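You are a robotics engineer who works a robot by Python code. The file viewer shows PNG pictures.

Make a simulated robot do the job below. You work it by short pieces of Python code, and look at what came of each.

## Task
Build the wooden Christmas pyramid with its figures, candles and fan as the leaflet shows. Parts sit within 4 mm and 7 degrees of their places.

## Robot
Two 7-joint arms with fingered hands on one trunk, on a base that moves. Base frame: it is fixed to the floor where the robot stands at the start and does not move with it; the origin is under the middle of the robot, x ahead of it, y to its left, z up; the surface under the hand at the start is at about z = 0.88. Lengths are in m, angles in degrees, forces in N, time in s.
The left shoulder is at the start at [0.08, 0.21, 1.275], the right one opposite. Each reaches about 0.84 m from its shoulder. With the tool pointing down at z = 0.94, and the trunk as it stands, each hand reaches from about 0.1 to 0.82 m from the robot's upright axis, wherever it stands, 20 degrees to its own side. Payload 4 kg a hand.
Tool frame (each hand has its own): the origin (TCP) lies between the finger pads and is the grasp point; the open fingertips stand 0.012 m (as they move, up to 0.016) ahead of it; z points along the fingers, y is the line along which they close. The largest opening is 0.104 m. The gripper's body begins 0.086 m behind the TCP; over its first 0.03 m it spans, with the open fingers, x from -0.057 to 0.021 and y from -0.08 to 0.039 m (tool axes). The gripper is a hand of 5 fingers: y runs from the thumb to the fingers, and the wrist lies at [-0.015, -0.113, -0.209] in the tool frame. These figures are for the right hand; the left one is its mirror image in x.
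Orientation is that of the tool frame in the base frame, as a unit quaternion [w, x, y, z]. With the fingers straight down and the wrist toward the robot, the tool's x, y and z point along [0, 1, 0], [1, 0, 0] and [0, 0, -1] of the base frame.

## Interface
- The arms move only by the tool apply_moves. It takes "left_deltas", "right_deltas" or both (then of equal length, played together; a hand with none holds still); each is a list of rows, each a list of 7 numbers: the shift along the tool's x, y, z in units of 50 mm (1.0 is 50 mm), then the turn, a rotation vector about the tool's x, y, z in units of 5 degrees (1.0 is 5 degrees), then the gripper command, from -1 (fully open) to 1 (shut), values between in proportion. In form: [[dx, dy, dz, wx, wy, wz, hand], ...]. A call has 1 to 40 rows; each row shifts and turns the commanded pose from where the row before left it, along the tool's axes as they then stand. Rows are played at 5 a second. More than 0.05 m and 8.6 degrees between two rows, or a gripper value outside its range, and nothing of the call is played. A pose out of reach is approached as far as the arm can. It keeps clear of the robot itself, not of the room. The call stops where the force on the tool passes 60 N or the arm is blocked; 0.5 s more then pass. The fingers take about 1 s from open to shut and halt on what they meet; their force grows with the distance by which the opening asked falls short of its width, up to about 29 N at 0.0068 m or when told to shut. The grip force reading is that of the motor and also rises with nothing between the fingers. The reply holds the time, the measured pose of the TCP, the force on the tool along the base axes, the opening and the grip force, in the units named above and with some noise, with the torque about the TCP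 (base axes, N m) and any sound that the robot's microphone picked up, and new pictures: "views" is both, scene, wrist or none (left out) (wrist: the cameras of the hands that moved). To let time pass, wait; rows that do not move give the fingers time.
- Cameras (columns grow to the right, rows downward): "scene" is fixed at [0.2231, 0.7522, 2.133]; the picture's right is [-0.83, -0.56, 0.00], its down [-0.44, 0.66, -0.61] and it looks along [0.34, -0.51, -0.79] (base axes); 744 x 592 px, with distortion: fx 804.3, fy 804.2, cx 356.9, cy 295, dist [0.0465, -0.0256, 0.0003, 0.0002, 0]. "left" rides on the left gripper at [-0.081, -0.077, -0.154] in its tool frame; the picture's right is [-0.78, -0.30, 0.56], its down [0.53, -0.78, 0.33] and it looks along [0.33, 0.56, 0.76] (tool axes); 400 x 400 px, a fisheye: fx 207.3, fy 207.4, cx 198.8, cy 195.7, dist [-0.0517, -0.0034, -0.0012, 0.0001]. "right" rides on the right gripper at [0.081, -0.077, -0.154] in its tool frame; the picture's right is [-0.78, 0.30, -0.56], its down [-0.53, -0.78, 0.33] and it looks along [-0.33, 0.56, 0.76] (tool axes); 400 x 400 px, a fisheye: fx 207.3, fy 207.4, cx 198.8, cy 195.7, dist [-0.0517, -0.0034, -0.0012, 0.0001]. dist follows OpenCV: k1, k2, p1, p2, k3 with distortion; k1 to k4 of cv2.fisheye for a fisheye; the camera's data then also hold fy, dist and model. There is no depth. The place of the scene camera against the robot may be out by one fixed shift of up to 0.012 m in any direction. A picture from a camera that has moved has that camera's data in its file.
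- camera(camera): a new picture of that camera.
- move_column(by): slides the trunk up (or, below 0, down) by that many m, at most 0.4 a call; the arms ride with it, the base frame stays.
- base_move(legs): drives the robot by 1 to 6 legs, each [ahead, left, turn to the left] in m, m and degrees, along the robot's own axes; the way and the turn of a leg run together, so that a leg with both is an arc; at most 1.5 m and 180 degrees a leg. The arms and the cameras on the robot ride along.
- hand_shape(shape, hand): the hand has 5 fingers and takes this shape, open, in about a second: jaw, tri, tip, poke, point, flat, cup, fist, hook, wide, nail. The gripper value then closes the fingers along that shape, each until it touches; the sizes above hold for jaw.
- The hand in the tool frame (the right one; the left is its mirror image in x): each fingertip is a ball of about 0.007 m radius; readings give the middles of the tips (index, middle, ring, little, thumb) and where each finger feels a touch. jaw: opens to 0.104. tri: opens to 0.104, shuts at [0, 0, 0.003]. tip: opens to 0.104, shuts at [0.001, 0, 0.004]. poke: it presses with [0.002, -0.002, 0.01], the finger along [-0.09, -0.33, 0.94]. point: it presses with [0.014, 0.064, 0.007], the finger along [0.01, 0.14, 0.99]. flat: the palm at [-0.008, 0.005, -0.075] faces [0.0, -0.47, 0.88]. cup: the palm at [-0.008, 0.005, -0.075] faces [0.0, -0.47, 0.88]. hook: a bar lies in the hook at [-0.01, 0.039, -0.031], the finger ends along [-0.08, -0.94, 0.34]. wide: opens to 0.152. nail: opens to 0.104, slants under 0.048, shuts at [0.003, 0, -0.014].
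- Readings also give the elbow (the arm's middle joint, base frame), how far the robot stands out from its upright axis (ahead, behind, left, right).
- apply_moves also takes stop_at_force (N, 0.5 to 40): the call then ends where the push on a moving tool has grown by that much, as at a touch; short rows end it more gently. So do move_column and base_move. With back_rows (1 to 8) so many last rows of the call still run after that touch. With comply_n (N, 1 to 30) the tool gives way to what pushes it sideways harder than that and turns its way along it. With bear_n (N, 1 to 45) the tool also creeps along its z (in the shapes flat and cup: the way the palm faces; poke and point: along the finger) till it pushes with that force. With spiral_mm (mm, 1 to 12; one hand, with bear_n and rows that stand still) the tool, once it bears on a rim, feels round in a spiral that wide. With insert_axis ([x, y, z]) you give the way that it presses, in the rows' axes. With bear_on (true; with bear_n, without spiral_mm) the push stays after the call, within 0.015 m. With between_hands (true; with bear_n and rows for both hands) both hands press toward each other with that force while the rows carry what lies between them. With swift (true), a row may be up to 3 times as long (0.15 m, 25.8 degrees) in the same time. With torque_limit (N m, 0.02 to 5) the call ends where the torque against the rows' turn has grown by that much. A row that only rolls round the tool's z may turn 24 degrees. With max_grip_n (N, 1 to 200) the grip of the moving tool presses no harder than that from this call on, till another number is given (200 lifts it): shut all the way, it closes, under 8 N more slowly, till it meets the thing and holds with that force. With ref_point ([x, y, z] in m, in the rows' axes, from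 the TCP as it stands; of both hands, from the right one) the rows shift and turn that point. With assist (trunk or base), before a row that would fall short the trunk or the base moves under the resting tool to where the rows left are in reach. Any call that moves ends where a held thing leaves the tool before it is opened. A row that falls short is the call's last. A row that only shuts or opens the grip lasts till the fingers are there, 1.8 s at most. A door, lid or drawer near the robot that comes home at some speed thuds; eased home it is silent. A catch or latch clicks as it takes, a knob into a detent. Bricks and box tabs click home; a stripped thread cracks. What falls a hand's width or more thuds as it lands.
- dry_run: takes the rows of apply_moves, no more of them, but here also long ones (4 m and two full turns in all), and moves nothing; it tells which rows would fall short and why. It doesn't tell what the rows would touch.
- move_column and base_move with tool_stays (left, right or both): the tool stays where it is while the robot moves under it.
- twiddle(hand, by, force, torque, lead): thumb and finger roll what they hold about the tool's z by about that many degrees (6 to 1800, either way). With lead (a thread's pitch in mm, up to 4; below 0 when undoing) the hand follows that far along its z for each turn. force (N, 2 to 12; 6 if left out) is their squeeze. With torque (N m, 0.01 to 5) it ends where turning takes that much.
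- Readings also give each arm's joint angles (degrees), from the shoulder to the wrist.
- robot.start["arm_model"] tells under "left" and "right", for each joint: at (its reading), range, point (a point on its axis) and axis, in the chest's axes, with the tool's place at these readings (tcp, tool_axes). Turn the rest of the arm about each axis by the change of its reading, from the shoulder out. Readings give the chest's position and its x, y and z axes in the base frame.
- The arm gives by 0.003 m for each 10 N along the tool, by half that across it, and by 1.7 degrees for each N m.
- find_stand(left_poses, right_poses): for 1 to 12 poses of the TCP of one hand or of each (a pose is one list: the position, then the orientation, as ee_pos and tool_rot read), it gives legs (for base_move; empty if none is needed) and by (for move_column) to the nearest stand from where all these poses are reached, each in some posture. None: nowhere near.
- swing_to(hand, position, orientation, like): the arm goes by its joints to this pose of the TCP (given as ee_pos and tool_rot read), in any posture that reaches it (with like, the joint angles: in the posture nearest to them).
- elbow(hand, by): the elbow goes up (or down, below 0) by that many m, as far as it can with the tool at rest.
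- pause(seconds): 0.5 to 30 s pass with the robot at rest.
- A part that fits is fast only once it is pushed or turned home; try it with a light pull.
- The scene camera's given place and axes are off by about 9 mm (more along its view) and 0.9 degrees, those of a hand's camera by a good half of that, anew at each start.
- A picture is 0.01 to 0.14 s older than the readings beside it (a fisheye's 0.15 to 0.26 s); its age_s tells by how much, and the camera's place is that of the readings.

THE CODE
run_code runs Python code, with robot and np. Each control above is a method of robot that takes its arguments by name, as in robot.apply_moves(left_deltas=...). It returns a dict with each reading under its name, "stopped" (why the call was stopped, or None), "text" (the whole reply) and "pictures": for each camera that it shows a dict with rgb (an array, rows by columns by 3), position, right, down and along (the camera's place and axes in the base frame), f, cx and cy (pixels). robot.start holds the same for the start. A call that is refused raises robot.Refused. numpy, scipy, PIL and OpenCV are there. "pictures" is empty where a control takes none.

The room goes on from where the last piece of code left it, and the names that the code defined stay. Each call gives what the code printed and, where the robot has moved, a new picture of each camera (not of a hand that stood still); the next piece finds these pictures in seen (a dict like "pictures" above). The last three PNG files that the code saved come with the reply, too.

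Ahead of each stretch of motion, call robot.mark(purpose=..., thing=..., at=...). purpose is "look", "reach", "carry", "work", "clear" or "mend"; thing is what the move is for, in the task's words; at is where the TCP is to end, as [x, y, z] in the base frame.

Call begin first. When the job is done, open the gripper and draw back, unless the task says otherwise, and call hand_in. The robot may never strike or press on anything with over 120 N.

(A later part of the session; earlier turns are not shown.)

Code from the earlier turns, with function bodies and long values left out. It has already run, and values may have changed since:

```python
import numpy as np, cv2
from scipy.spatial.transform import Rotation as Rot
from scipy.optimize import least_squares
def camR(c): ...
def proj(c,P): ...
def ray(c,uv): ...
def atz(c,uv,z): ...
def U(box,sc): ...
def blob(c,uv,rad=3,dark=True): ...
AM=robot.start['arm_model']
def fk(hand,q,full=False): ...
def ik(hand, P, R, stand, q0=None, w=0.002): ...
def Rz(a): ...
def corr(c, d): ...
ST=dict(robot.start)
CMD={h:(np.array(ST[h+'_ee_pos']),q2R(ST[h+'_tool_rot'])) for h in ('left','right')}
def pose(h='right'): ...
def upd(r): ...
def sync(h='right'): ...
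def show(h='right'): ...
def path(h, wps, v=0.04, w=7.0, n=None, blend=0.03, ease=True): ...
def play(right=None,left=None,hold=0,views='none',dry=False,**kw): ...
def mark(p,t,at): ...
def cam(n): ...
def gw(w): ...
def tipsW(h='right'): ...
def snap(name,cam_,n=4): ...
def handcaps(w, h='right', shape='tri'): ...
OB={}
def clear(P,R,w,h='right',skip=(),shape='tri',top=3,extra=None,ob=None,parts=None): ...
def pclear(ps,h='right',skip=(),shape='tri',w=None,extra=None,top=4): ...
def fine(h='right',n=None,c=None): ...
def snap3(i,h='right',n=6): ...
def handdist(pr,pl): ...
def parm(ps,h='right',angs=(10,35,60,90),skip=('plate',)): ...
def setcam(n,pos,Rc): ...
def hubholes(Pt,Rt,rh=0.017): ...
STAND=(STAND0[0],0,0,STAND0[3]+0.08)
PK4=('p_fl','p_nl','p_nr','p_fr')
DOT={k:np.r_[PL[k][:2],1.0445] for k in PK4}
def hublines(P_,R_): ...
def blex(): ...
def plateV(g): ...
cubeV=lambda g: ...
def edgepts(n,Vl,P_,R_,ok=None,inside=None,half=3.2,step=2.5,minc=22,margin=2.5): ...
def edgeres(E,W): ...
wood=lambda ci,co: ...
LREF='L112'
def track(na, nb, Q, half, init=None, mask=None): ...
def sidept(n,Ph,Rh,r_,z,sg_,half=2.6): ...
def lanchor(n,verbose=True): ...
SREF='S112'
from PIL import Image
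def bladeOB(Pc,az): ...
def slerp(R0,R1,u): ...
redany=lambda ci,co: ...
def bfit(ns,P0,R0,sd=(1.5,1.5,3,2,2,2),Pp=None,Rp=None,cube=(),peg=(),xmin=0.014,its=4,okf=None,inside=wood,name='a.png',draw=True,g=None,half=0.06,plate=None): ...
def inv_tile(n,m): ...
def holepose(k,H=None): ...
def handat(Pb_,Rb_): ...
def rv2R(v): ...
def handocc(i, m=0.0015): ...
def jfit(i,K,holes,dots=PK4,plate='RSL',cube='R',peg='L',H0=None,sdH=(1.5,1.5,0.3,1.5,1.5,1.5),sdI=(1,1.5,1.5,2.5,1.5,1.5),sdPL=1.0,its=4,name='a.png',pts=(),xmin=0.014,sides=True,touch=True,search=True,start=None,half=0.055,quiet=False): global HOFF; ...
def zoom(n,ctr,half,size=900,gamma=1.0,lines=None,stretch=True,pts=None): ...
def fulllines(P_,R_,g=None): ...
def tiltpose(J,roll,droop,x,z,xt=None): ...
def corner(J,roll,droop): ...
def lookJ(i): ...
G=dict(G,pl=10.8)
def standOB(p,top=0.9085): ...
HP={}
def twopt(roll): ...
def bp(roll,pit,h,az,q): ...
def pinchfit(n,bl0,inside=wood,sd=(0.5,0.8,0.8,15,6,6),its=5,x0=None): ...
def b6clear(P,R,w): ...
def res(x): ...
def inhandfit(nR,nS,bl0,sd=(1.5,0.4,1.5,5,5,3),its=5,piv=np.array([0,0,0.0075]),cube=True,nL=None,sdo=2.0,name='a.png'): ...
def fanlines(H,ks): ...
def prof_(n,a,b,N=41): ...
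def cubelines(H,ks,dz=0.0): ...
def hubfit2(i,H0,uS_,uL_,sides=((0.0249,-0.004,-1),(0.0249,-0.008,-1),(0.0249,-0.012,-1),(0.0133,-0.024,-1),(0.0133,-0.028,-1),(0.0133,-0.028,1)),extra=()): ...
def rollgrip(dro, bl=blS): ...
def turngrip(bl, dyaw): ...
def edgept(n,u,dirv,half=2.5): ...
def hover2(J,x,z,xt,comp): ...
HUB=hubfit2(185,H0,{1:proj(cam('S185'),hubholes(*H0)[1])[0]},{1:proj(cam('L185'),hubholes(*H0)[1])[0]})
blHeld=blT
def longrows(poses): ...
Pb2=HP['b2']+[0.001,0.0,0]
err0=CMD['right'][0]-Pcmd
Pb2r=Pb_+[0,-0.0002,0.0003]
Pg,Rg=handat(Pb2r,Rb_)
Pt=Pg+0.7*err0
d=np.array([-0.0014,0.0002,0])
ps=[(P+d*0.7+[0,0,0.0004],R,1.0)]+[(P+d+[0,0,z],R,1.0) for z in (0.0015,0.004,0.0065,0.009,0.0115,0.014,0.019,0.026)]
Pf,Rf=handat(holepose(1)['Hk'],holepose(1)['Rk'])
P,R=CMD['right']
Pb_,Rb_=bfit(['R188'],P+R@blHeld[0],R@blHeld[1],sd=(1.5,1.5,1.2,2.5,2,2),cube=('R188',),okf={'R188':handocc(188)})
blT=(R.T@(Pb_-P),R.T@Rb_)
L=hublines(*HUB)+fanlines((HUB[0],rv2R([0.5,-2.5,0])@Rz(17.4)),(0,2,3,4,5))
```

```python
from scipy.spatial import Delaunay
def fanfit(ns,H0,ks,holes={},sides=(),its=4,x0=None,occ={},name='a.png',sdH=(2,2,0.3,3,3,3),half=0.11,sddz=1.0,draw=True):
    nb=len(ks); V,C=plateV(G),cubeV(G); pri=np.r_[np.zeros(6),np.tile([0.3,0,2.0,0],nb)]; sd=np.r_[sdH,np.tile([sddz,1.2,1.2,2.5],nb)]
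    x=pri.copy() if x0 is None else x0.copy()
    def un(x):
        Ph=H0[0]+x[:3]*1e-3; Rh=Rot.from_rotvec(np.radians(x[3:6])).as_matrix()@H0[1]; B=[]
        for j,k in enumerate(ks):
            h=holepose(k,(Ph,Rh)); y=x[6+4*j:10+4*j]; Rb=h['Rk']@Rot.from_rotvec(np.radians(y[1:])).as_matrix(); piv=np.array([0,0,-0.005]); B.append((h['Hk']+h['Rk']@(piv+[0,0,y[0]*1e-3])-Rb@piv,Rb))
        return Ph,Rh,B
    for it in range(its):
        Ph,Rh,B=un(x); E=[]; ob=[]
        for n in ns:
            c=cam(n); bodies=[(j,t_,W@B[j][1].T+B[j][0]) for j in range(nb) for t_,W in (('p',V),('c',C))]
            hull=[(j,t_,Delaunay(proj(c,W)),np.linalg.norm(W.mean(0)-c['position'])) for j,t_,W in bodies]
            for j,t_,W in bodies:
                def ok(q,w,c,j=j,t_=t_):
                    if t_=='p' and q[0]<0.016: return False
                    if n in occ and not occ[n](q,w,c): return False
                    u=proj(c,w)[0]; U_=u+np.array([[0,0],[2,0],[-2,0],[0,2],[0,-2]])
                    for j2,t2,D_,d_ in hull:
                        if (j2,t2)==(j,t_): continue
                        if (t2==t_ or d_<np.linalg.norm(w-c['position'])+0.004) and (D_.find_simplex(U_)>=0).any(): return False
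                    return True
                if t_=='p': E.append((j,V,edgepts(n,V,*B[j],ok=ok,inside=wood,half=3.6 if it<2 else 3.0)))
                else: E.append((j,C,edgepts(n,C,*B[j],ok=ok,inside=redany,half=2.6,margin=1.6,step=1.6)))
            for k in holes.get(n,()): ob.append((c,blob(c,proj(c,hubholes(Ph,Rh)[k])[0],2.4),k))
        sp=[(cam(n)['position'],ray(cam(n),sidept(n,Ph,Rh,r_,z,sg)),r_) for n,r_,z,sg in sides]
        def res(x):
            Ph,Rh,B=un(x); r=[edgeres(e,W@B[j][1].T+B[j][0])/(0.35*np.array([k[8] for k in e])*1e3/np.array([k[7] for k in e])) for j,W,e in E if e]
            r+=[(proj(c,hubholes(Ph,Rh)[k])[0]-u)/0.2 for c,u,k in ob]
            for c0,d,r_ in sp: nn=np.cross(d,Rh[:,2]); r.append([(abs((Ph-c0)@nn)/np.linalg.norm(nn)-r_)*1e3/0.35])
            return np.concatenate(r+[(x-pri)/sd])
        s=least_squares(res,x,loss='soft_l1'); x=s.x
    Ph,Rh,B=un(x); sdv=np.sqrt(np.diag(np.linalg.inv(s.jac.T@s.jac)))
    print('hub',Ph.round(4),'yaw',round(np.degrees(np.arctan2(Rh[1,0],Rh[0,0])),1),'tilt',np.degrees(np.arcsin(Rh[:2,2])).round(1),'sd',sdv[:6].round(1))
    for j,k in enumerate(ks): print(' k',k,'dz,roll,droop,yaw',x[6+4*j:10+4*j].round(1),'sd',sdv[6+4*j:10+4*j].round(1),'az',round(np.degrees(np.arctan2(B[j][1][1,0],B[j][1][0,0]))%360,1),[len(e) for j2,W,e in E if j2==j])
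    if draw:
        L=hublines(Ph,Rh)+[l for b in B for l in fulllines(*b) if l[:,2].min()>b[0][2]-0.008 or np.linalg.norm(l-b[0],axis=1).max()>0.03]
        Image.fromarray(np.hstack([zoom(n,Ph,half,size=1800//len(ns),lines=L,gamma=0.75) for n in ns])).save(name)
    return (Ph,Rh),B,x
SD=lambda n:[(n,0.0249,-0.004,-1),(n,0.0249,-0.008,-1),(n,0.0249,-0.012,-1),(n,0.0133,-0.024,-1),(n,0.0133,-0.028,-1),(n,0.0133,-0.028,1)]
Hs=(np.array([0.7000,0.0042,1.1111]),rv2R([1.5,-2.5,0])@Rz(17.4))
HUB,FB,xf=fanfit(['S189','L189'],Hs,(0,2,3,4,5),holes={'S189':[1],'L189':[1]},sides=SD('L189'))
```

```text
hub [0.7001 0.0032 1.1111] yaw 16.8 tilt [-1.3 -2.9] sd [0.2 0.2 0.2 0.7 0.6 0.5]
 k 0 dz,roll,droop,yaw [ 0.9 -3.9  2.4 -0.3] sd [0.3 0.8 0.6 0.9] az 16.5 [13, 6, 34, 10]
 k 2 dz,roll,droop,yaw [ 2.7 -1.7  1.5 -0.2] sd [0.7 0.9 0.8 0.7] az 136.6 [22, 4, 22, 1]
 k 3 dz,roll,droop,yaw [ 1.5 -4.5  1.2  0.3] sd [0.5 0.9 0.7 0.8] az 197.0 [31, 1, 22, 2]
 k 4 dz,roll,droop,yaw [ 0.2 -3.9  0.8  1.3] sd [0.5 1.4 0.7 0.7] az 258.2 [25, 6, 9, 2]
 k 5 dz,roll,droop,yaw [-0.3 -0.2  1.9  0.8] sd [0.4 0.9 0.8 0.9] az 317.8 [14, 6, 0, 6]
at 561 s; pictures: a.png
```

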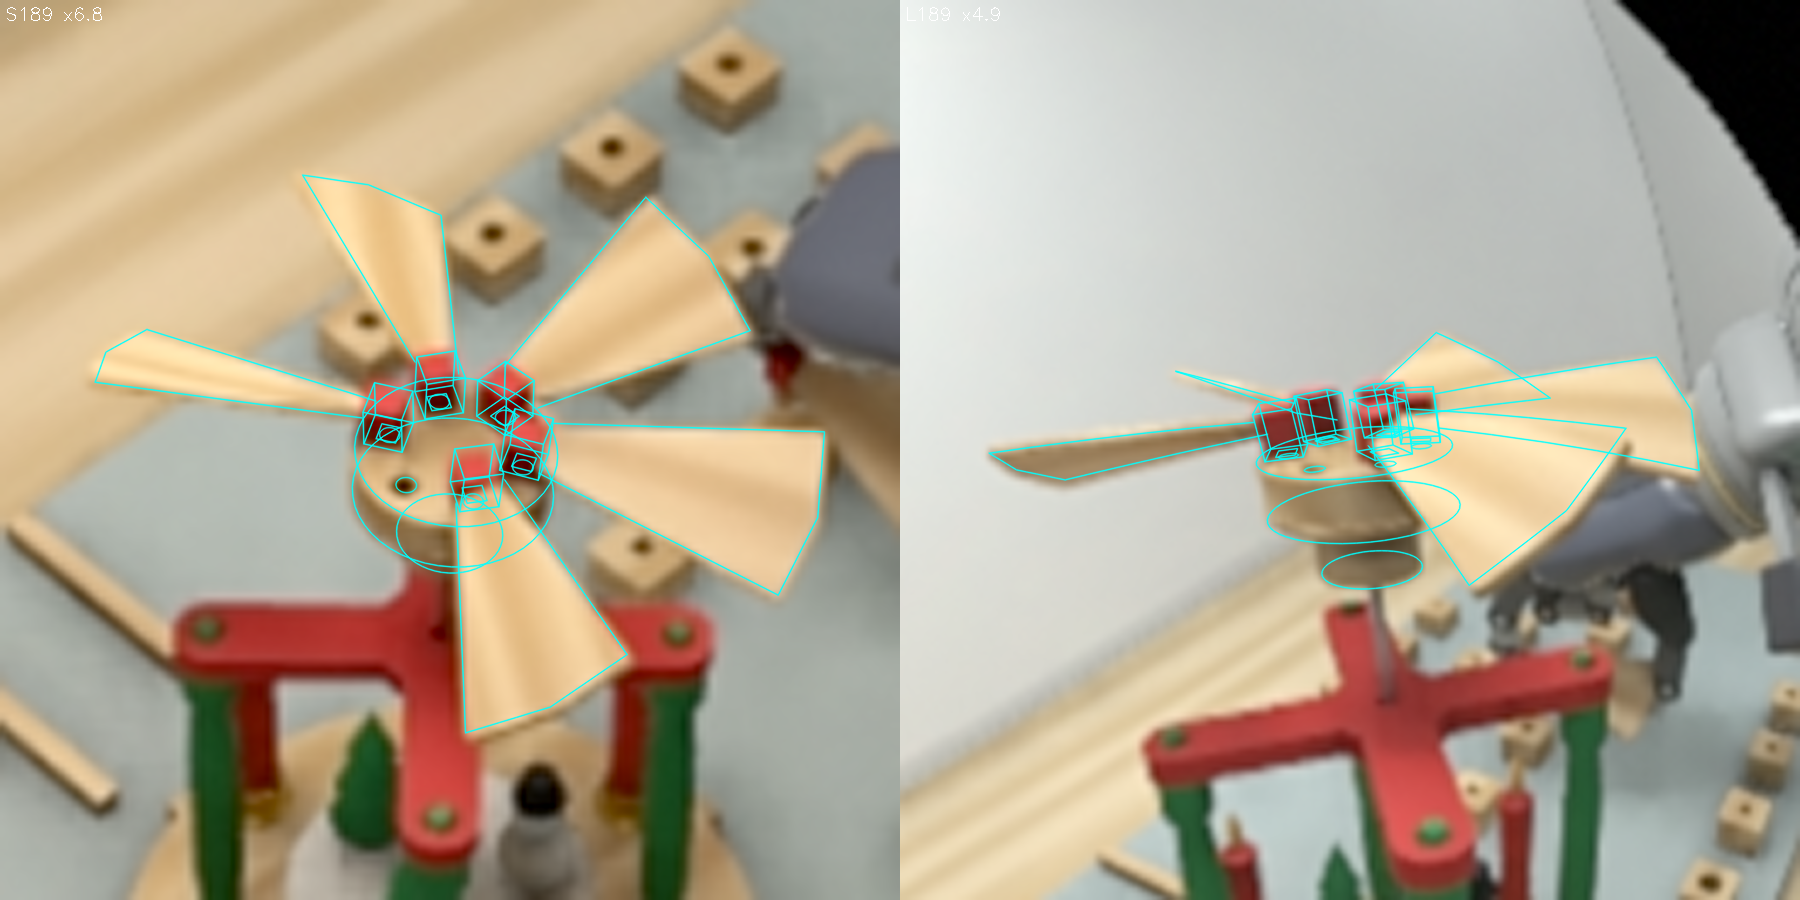

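```python
RO,DR,K=7.5,-8,1; OB['blade2']=standOB(Pb2)
for k,b in zip((0,2,3,4,5),FB): OB['fan%d'%int(17.4+60*k)]=bladeOB(b[0],17+60*k)
dB=np.array([0.066,0.29,0]); Pe,Re=handat(*tiltpose(holepose(K),RO,DR,2.5,9)); Pw=Pe-dB+[0,0,0.045]; P,R=CMD['right']; print(Pe,Pw,np.degrees(Rot.from_matrix(Re@R.T).magnitude()))
ps=path('right',[(P+[-0.01,-0.03,0.07],slerp(R,Re,0.12),1.0),(Pw+[0.012,-0.02,-0.07],slerp(R,Re,0.6),1.0),(Pw,Re,1.0)],v=0.03,w=7.0,blend=0.05)
print(len(ps),pclear(ps,'right',shape='tip',w=0.069,extra=blex(),top=5),parm(ps,'right'))
print(min((clear(p,r_,0.069,shape='tip',top=1,parts=['index','thumb','middlec','ring','little'])[0] for p,r_,g_ in ps)))
print(play(right=ps,dry=True))
ride=[(Pw+dB*u,Re,1.0) for u in np.linspace(0,1.06,22)]
old=CMD['right']; CMD['right']=(Pw,Re); print(pclear(ride,'right',shape='tip',w=0.069,extra=blex(),top=5),min(handdist(ride,[CMD['left']])),handdist([(Pe,Re,gw(0.07))],[CMD['left']])); CMD['right']=old
for u in (0,0.5,1): 
    q,e1,e2,m=ik('left',*CMD['left'],(STAND[0]+dB[0]*u,dB[1]*u,0,STAND[3]),ST['left_joint angles']); print(u,q.round(0),round(e1*1e3,1),round(m))
print(ST['left_joint angles'],ST['left_elbow'],ST['chest position'])
```

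```text
[0.7007 0.0504 1.1445] [ 0.6347 -0.2396  1.1895] 91.23018285124098
17 [(10.3, 'fan257', 'camera', 5), (14.5, 'fan197', 'camera', 4), (19.0, 'blade2', 'held', 0), (33.6, 'table', 'thumb', 0), (44.4, 'cross', 'camera', 0)] (101, 'fan197', 10, 5)
(10.9, 'fan257', 'camera')
every row is in reach
right fingertips at the last pose, as now bent (base frame): [[0.633, -0.281, 1.182], [0.652, -0.24, 1.245], [0.641, -0.237, 1.258], [0.632, -0.236, 1.268], [0.634, -0.202, 1.188]]
[(38.7, 'fan257', 'held', 13), (42.1, 'fan137', 'held', 19), (44.1, 'fan17', 'held', 19), (44.2, 'fan197', 'held', 18), (46.2, 'fan317', 'held', 18)] 68 [61]
0 [ 43.  33. -39.  76.  83. -63. -47.] 0.0 52
0.5 [ 29.  24. -43.  88.  64. -48. -29.] 0.0 59
1 [ -0.  23. -36.  87.  37. -36.  -4.] 0.0 60
[-10.8, 34.1, 46.0, 76.6, 47.7, -89.6, -59.3] [0.3936, 0.1648, 1.1009] [0.1633, 0.0001, 1.3555]
at 561 s; pictures: scene
```

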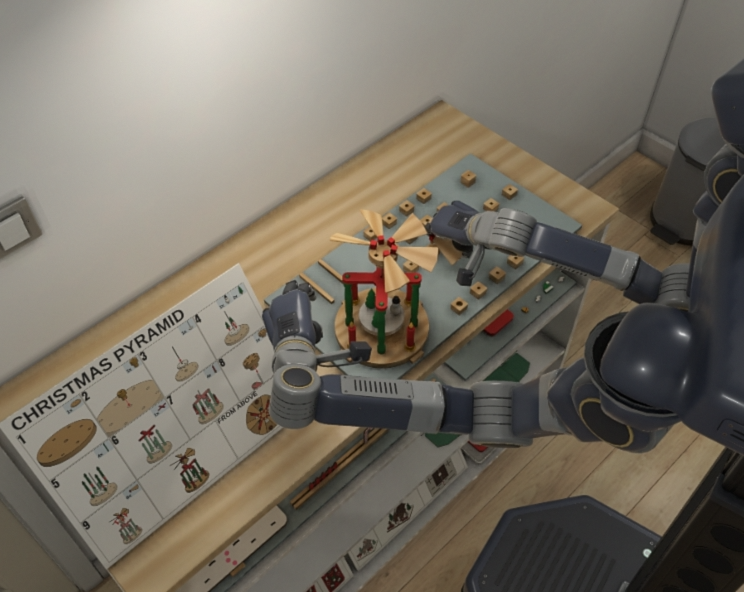

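```python
ps=path('right',[(P+[-0.012,-0.055,0.05],slerp(R,Re,0.04),1.0),(Pw+[0.015,-0.04,-0.085],slerp(R,Re,0.45),1.0),(Pw,Re,1.0)],v=0.03,w=7.0,blend=0.04)
cl=pclear(ps,'right',shape='tip',w=0.069,extra=blex(),top=6); print(len(ps),cl,parm(ps,'right'))
cc_=min((clear(p,r_,0.069,shape='tip',top=1,parts=['index','thumb','middlec','ring','little'])[0] for p,r_,g_ in ps)); print(cc_)
tx=play(right=ps,dry=True); print(tx[:30])
if cc_[0]>28 and cl[0][0]>12 and 'every row' in tx:
    r=play(right=ps,hold=2); show('right'); print(ST['right_touch'],ST['right_joint angles'],ST['right_elbow'],ST['stands out'])
```

```text
18 [(18.3, 'blade2', 'held', 0), (32.8, 'table', 'thumb', 0), (32.9, 'fan257', 'camera', 6), (42.3, 'blade3', 'held', 1), (44.1, 'fan197', 'camera', 5), (44.1, 'far', 'index', 0)] (114, 'fan197', 10, 0)
(33.9, 'fan257', 'camera')
every row is in reach
right fi
t 564.7 right P [ 0.6353 -0.239   1.1892] err mm [ 0.6  0.6 -0.3] rot err [-0.11  0.16  0.2 ] F [0.2, -1.1, -0.9] T [0.03, 0.0, 0.0] w 0.0696 gf 9.2 stopped None
[[0.0027, 0.0395, -0.0019], None, None, None, [0.0003, -0.0356, -0.017]] [-36.3, 73.6, 55.1, 67.0, -105.5, -115.3, 41.8] [0.4581, -0.0294, 1.2621] [0.632, 0.27, 0.398, 0.3]
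at 565 s; pictures: scene, right
```

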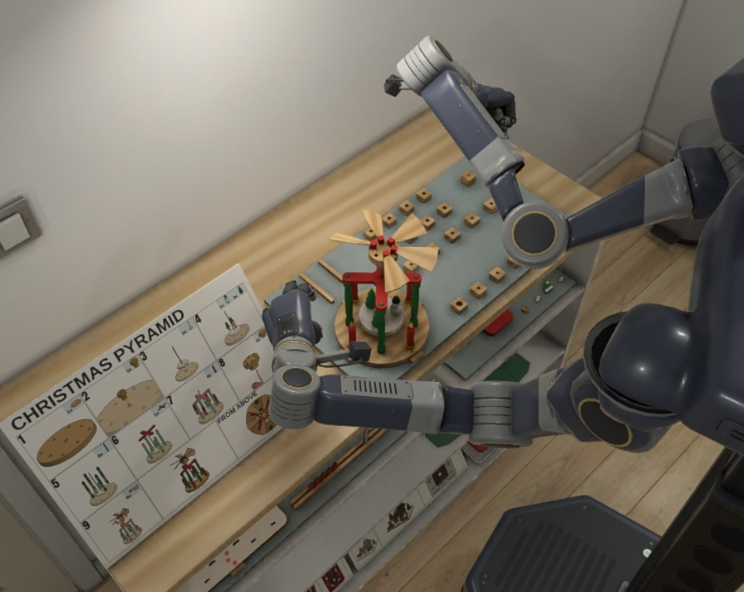

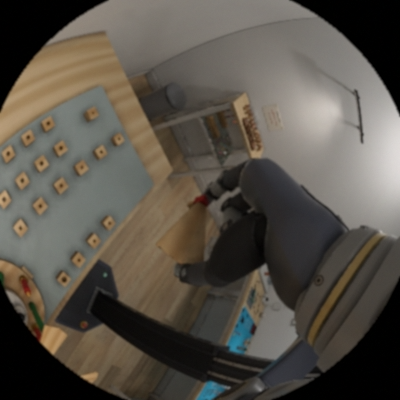

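```python
def ikE(hand,P,R,stand,q0,ez):
    m=AM[hand]; base=np.array([stand[0],stand[1],stand[3]]); rg=np.array(m['range'])
    def f(q):
        p,r,pts=fk(hand,q,True); return np.r_[(p+base-P)*10,Rot.from_matrix(r@R.T).as_rotvec()*2,(pts[3][2]+base[2]-ez)*0.5]
    s=least_squares(f,np.clip(q0,rg[:,0]+0.5,rg[:,1]-0.5),bounds=(rg[:,0],rg[:,1])); p,r,pts=fk(hand,s.x,True)
    return s.x,np.linalg.norm(p+base-P),pts+base,np.min(np.minimum(s.x-rg[:,0],rg[:,1]-s.x))
SL,rL,NL=handcaps(0.036,'left','tri'); QL=SL@CMD['left'][1].T+CMD['left'][0]
st2=(STAND[0]+dB[0],dB[1],0,1.3555); Pf,Rf=handat(holepose(1)['Hk'],holepose(1)['Rk']); sp=cam('S189')['position']; hk=holepose(1)['Hk']; Sray=np.linspace(hk+(sp-hk)*0.05,sp,60)
for nm,(P_,R_) in (('wait',(Pw+dB,Re)),('hover',(Pe,Re)),('final',(Pf,Rf))):
    q0=np.array(ST['right_joint angles'])
    for ez in (1.26,1.30,1.34,1.38,1.42,1.46):
        q0,e,pts,m=ikE('right',P_,R_,st2,q0,ez)
        A=np.vstack([np.linspace(pts[1],pts[3],10),np.linspace(pts[3],pts[5],12)]); rA=np.r_[np.full(9,0.05),0.06,0.06,np.full(11,0.048)]
        D_=np.linalg.norm(A[:,None]-QL[None],axis=2)-rA[:,None]-rL[None]; ds=(np.linalg.norm(A[:,None]-Sray[None],axis=2)-rA[:,None]).min()
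        print(nm,q0.round(0),round(e*1e3,1),round(m),'elbow',pts[3].round(3),'left',round(D_.min()*1e3),NL[np.unravel_index(D_.argmin(),D_.shape)[1]],'S',round(ds*1e3))
```

```text
wait [ -36.   74.   56.   66. -106. -115.   43.] 0.0 0 elbow [0.527 0.261 1.264] left 15 camera S 5
wait [ -39.   81.   68.   66. -116. -108.   45.] 0.0 7 elbow [0.522 0.282 1.3  ] left 45 wrist S 6
wait [ -41.   88.   79.   66. -126. -102.   49.] 0.0 13 elbow [0.517 0.293 1.34 ] left 78 wrist S 2
wait [ -42.   95.   90.   66. -136.  -97.   54.] 0.0 18 elbow [0.514 0.296 1.38 ] left 115 wrist S -9
wait [ -41.  102.  101.   66. -147.  -92.   59.] 0.0 17 elbow [0.512 0.289 1.42 ] left 144 wrist S -26
wait [ -39.  109.  114.   66. -158.  -89.   66.] 0.0 6 elbow [0.512 0.272 1.46 ] left 170 wrist S -38
hover [ -39.   73.   65.   66. -108. -108.   48.] 0.0 7 elbow [0.516 0.272 1.26 ] left 19 camera S 14
hover [ -41.   80.   77.   66. -118. -101.   51.] 0.0 14 elbow [0.514 0.289 1.3  ] left 48 wrist S 14
hover [ -42.   87.   88.   66. -129.  -96.   55.] 0.0 19 elbow [0.514 0.296 1.34 ] left 76 wrist S 7
hover [ -41.   94.   99.   66. -139.  -91.   60.] 0.0 24 elbow [0.516 0.294 1.38 ] left 104 wrist S -5
hover [ -40.  101.  111.   66. -150.  -86.   66.] 0.0 14 elbow [0.518 0.282 1.42 ] left 130 wrist S -23
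hover [ -36.  108.  124.   66. -164.  -83.   73.] 0.0 0 elbow [0.523 0.259 1.46 ] left 133 palm S -39
final [ -46.   72.   75.   68. -116.  -98.   60.] 0.0 17 elbow [0.487 0.3   1.26 ] left 18 wrist S 37
final [ -48.   79.   86.   68. -127.  -92.   64.] 0.0 23 elbow [0.489 0.312 1.3  ] left 36 wrist S 34
final [ -47.   86.   96.   68. -137.  -87.   69.] 0.0 27 elbow [0.493 0.315 1.34 ] left 59 wrist S 27
final [ -46.   93.  107.   68. -148.  -83.   74.] 0.0 16 elbow [0.499 0.31  1.38 ] left 80 wrist S 14
final [ -43.  100.  118.   68. -161.  -79.   81.] 0.0 3 elbow [0.507 0.294 1.42 ] left 89 palm S -9
final [ -42.  102.  122.   68. -164.  -79.   83.] 0.0 0 elbow [0.509 0.289 1.43 ] left 89 palm S -18
at 565 s; pictures: none, as the robot has not moved
```

```python
r=upd(robot.elbow(hand='right',by=0.085)); show('right'); print(ST['right_touch'],ST['right_joint angles'],ST['right_elbow'],ST['chest position']); print(r['text'][:300])
snap('S190','scene',4); snap('R190','right',8); snap('L190','left',6)
Image.fromarray(cv2.resize(np.clip(cam('R190')['f32'],0,255).astype(np.uint8),(1000,1000),interpolation=cv2.INTER_CUBIC)).save('a.png')
Image.fromarray(cv2.resize(np.clip(cam('L190')['f32'],0,255).astype(np.uint8),(1000,1000),interpolation=cv2.INTER_CUBIC)).save('b.png')
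```

```text
t 566.0 right P [ 0.6354 -0.239   1.1893] err mm [ 0.7  0.6 -0.2] rot err [-0.11  0.16  0.2 ] F [0.9, -0.1, 0.1] T [0.01, 0.01, 0.0] w 0.0696 gf 8.8 stopped None
[[0.0017, 0.0389, -0.0016], None, None, None, [-0.0008, -0.0352, -0.0176]] [-42.4, 88.7, 80.8, 66.9, -128.0, -100.9, 49.4] [0.4475, 0.0048, 1.3473] [0.1647, 0.0002, 1.3556]
t: 566.0
left_ee_pos: [0.7437, 0.1536, 1.0734]
left_tool_rot: [0.326, 0.855, 0.401, -0.032]
left_force: [-0.1, 0.0, 0.9]
left_ft_torque: [-0.02, 0.0, 0.03]
left_gripper_width: 0.0365
left_gripper_force: 0.1
left_shape: tri
left_fingertips: [[-0.0082, 0.0243, 0.0045], [0.0087, 0.0247, 0.0038], [0.025
at 566 s; pictures: scene, a.png, b.png
```

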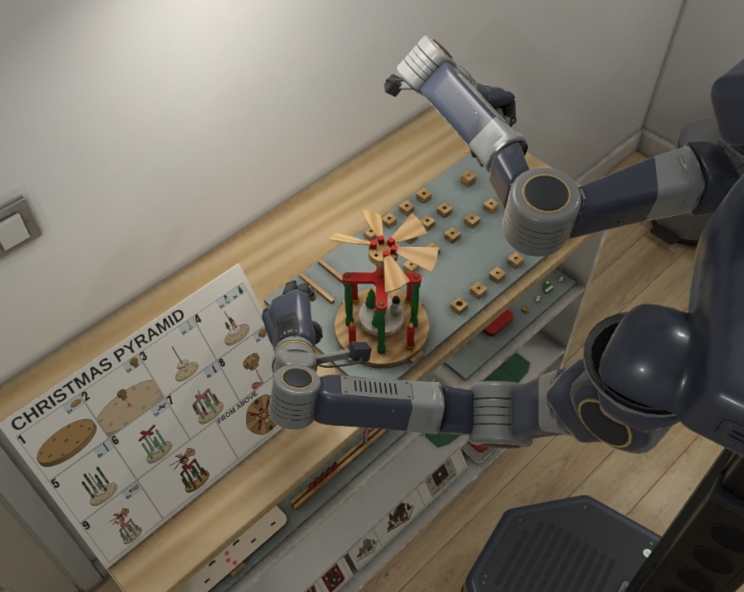

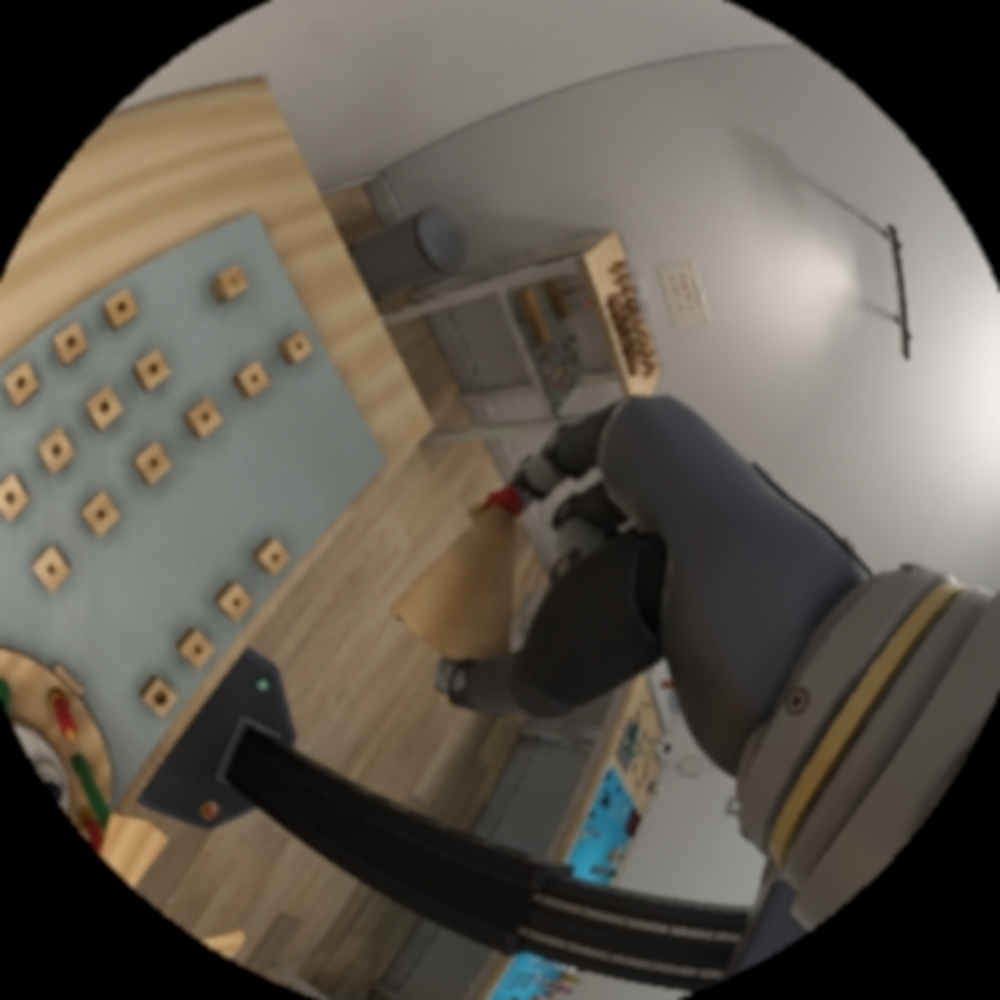

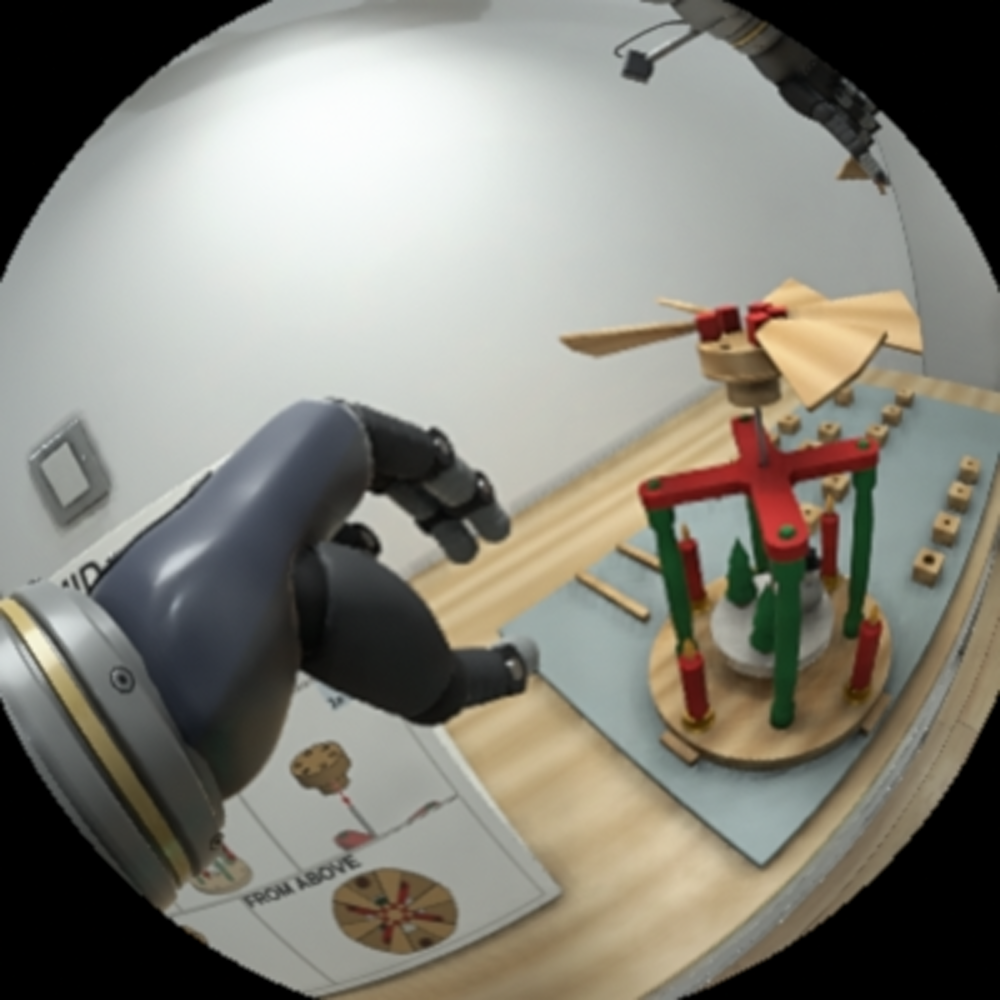

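```python
mark('carry','blade',Pf)
PL0=pose('left')
r=upd(robot.base_move(legs=[[float(dB[0]),float(dB[1]),0.0]],tool_stays='left'))
print(r['stopped'],ST['robot x, y, heading'],ST['chest position'],ST['right_ee_pos'],ST['left_ee_pos'],ST['right_touch'],ST['right_gripper_width'],ST['right_elbow'],ST['left_elbow'],ST['left_joint angles'])
print(pose('left')[0]-PL0[0],pose('right')[0]-Pw-dB)
```

```text
None [0.2234, 0.2892, -0.2] [0.2294, 0.2887, 1.356] [0.7025, 0.0484, 1.1889] [0.7433, 0.1516, 1.074] [[0.001, 0.0379, -0.0013], None, None, None, [-0.0007, -0.0361, -0.0183]] 0.0662 [0.5144, 0.2936, 1.3436] [0.351, 0.4126, 1.0714] [-54.3, 22.0, 36.1, 88.5, 33.8, -48.3, -28.3]
[-0.0004 -0.002   0.0006] [ 0.0018 -0.002  -0.0006]
at 573 s; pictures: scene, right
```

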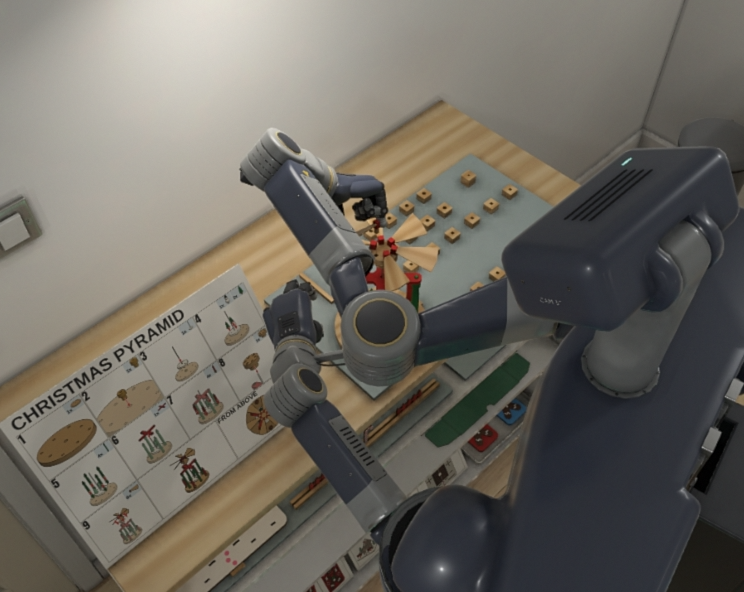

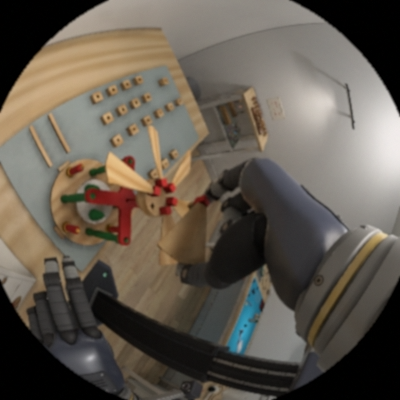

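```python
STAND=(0.2294,0.2887,0,1.356); sync('right'); sync('left')
print(LREF,SREF)
snap3(191)
Image.fromarray(np.hstack([cv2.resize(np.clip(cam(n)['f32'],0,255).astype(np.uint8),(900,900),interpolation=cv2.INTER_CUBIC) for n in ('L189','L191')])).save('a.png')
```

```text
L112 S112
fine right [0.7016 0.0478 1.1891] vs cmd mm [-0.9 -0.6  0.2] deg [-0.03  0.   -0.01]
at 573 s; pictures: a.png
```

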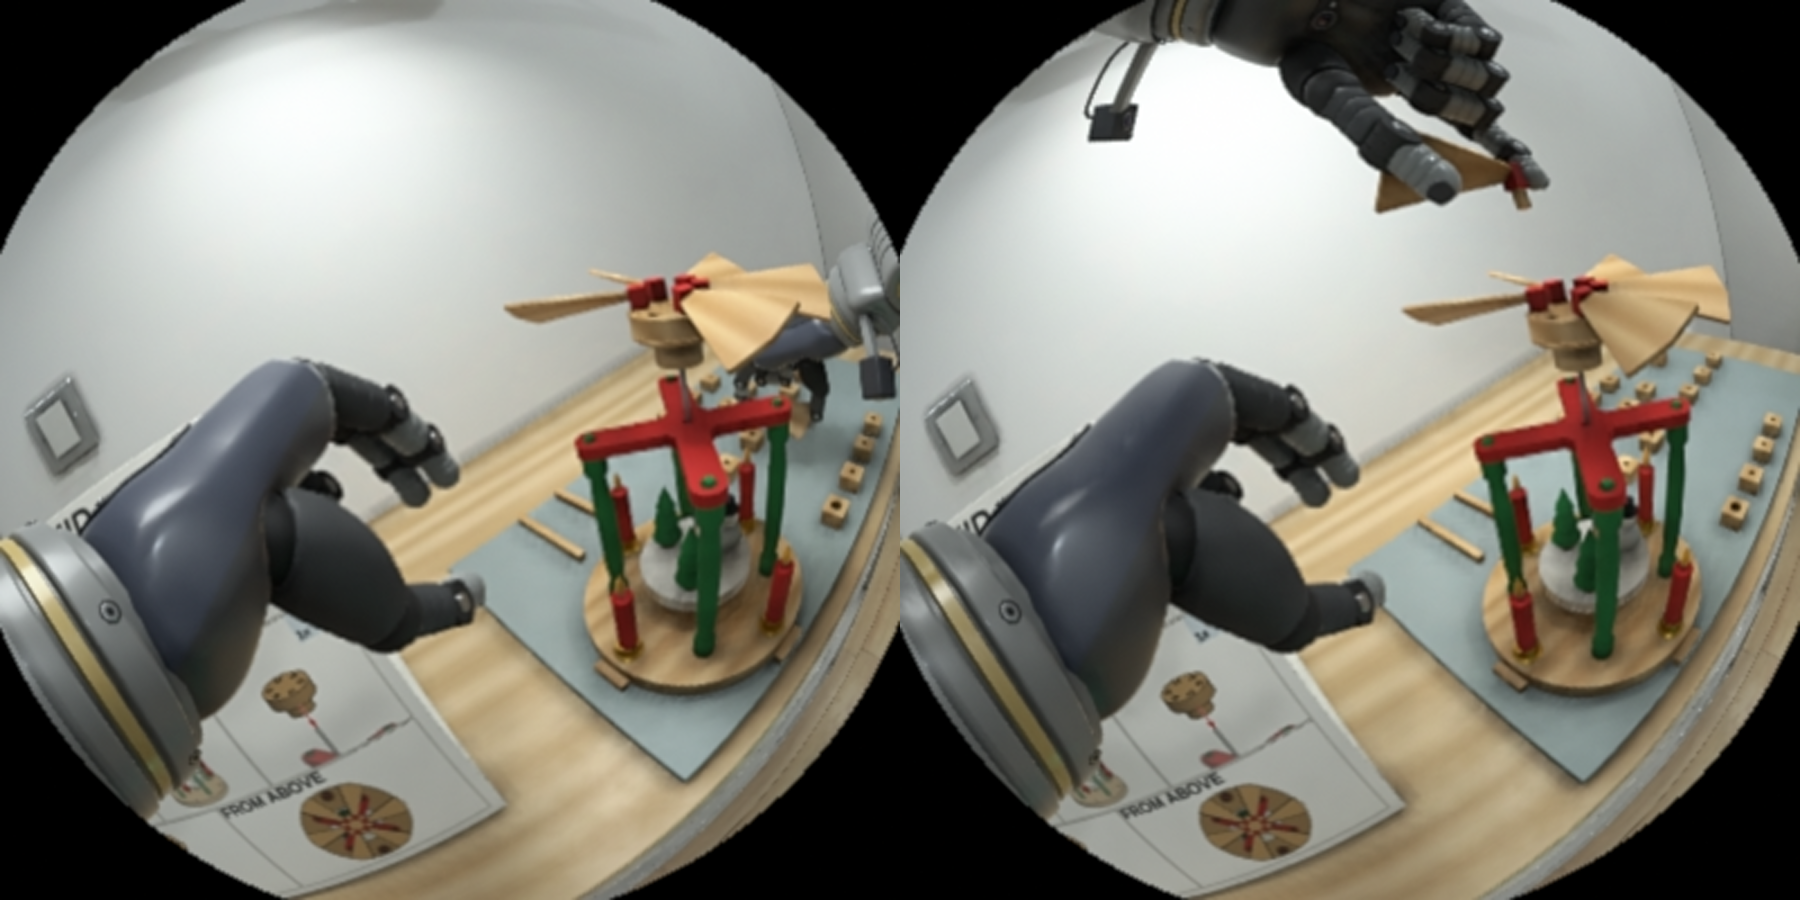

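```python
lanchor('L190',False); c=cam('L190'); U9=U((0,0),2.25)
def atx(u,xp):
    d=ray(c,u); return c['position']+d*(xp-c['position'][0])/d[0]
feats=[(DOT['p_nl'],6),(DOT['p_fl'],6),(DOT['p_nr'],6),(HUB[0]+[0,0,0.004],9),(HP['n1'],7),(HP['n3'],7),(atz(c,U9(685,775),0.8905),9),(atz(c,U9(612,675),0.895),8),(atz(c,U9(575,552),0.895),7),(atz(c,U9(355,820),0.93),12),(atz(c,U9(290,690),1.0),12),(atx(U9(62,422),1.15),14),(atz(c,U9(512,310),1.117),6)]
obs=[]
for Q,h_ in feats:
    u,sh=track('L190','L191',np.array(Q),h_); obs.append((np.array(Q),u+sh)); print(sh.round(2),end=' ')
f=lambda d:np.r_[np.concatenate([(proj(corr(c,d),Q)[0]-u)/0.15 for Q,u in obs]),d[:3]/0.003,d[3:]/0.01]
s=least_squares(f,np.zeros(6),loss='soft_l1',x_scale=1e-3); c2=corr(c,s.x); print('\n',(s.x*1e3).round(1),np.abs(s.fun[:-6]).max().round(1),(c2['position']-c['position'])*1e3)
setcam('L191',c2['position'],camR(c2)); LREF='L191'
def sanchor(n):
    c=cam(SREF); u,sh=track(SREF,n,np.array([0.80,-0.275,0.90]),(26,20)); r0,r1=ray(c,u),ray(c,u+sh); setcam(n,c['position'],Rot.from_rotvec(np.cross(r1,r0)).as_matrix()@camR(c)); return sh
SREF='S189'; print(sanchor('S191'))
HUB,FB,xf=fanfit(['L191'],HUB,(0,2,3,4,5),holes={'L191':[1]},sides=SD('L191'),sdH=(0.3,0.3,0.1,0.7,0.7,0.4),draw=False)
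P,R=CMD['right']; Pb_,Rb_=P+R@blT[0],R@blT[1]; L=hublines(*HUB)+fulllines(Pb_,Rb_); hk=holepose(K)['Hk']
Image.fromarray(np.hstack([zoom(n,hk+[0,0.01,0.035],0.07,size=660,lines=L,gamma=0.7) for n in ('R191','S191','L191')])).save('a.png')
```

```text
[-0.43  2.59] [-0.36  1.89] [-0.3   1.84] [-0.2  2.2] [-0.18  1.19] [-0.12  1.  ] [-0.8   1.31] [-0.59  1.48] [-0.34  1.17] [-0.09  1.07] [-0.14  1.7 ] [-0.2   1.09] [-0.55  1.96] 
 [ 0.6 -2.8  0.1 -0.6  0.2  0.8] 1.6 [ 0.0649 -1.9342  2.1187]
[0. 0.]
hub [0.7002 0.0029 1.1112] yaw 16.9 tilt [-1.6 -3.4] sd [0.2 0.3 0.1 0.7 0.5 0.4]
 k 0 dz,roll,droop,yaw [ 1.1 -4.1  2.4  0.8] sd [0.3 0.8 0.6 1. ] az 17.7 [34, 10]
 k 2 dz,roll,droop,yaw [ 4.5 -0.5  4.1  0.2] sd [0.9 1.3 0.9 0.5] az 136.9 [13, 0]
 k 3 dz,roll,droop,yaw [ 0.7 -0.1  0.5  1. ] sd [0.7 1.2 0.9 1. ] az 197.9 [17, 1]
 k 4 dz,roll,droop,yaw [ 0.9 -0.7  1.6  1.2] sd [0.5 1.3 0.8 0.6] az 258.2 [9, 1]
 k 5 dz,roll,droop,yaw [ 0.1  0.1  3.  -0.1] sd [0.3 1.2 1.6 2.5] az 317.1 [0, 6]
at 573 s; pictures: a.png
```

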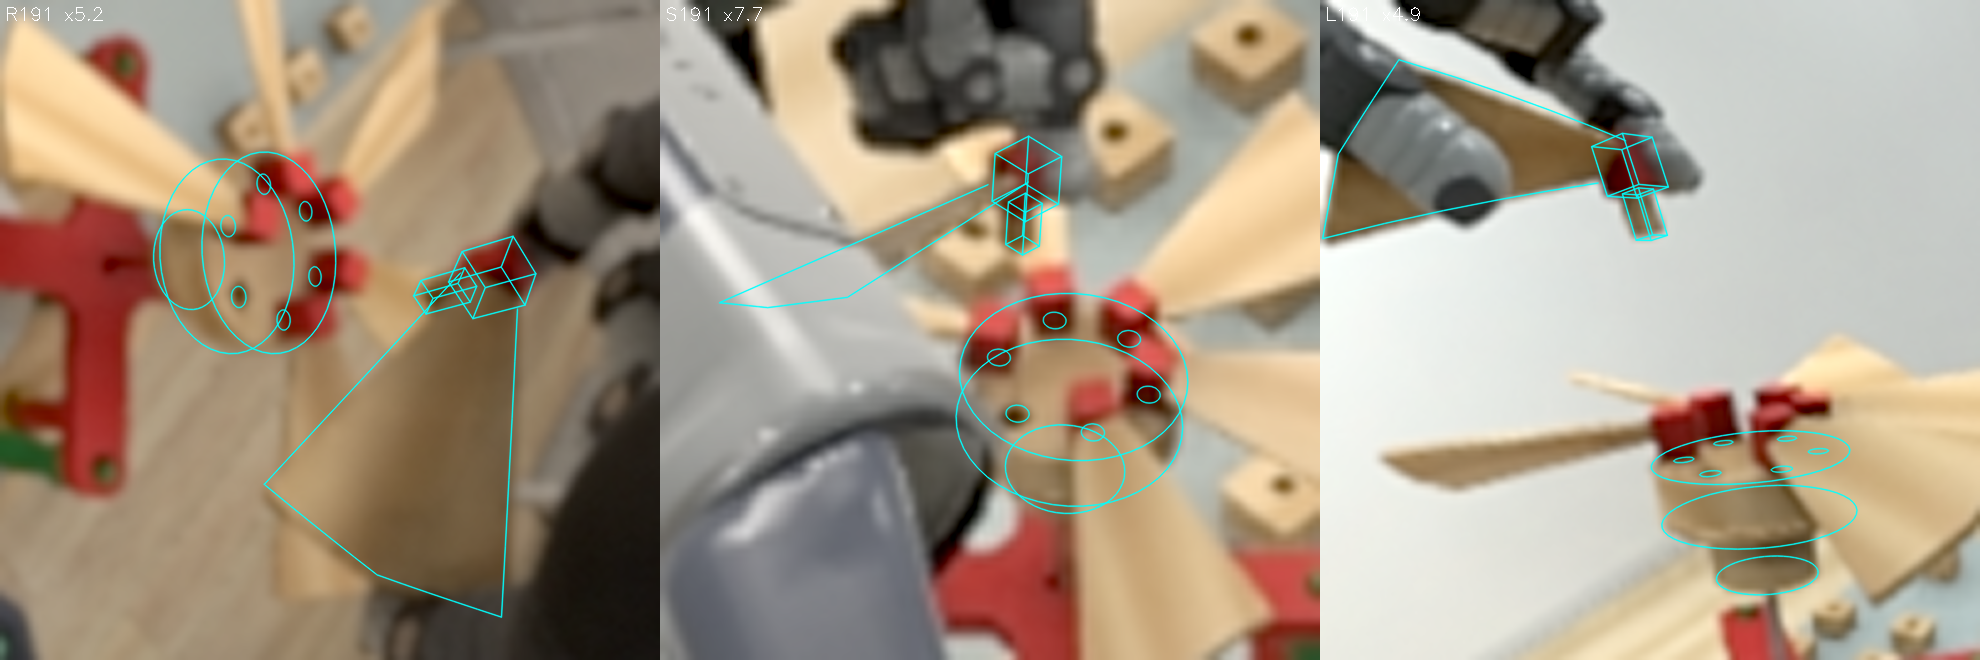

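```python
print([(k,inv_tile('R191',proj(cam('R191'),DOT[k])[0]).round(0)) for k in PK4])
J=jfit(191,K,{'R':[1],'S':[1],'L':[1]},dots=('p_nl','p_fr'),plate='RL',cube='L',peg='L',clean=[('R190','pc')],sdPL=0.05,touch=False,sdI=(1.2,1.2,1.5,2.0,1.5,1.5),sdH=(0.3,0.3,0.15,0.7,0.7,0.4),search=False,half=0.075)
print(corner(J,RO,DR))
```

```text
[('p_fl', array([-72., 244.])), ('p_nl', array([100., 473.])), ('p_nr', array([253., 284.])), ('p_fr', array([122.,  65.]))]
pts [('Rh', 0.6, -0.1), ('Sh', 2.8, -2.2), ('Lh', 1.8, 1.8), ('Rd', -0.1, 0.2), ('Rd', -0.1, -0.3)]
edges [('Rp', 34, 0.6), ('Lp', 25, 0.8), ('Lc', 11, 1.2), ('Lg', 10, 0.3), ('Rp', 1, 2.5), ('Rc', 11, 1.3)] rest []
hub [0.7002 0.0033 1.1112] yaw 16.7 tilt [-1.6 -3.4] hand off [ 0.1  1.6 -0.3 -0.3  0.  -0.3] in hand [0.8 0.  1.3 3.5 0.8 1. ] frame [-1.  -0.3] peg 11.0 grow [-0.15  0.   -0.66 -0.09  0.17  0.12]
tip-hole [ 4.57  1.02 55.27] sd [0.75 0.75 0.31] roll,droop,yaw [11.2 -6.3  1.3] sd [1.2 0.3 0.3]
[ 4.9458  1.3166 54.507 ]
at 573 s; pictures: a.png
```

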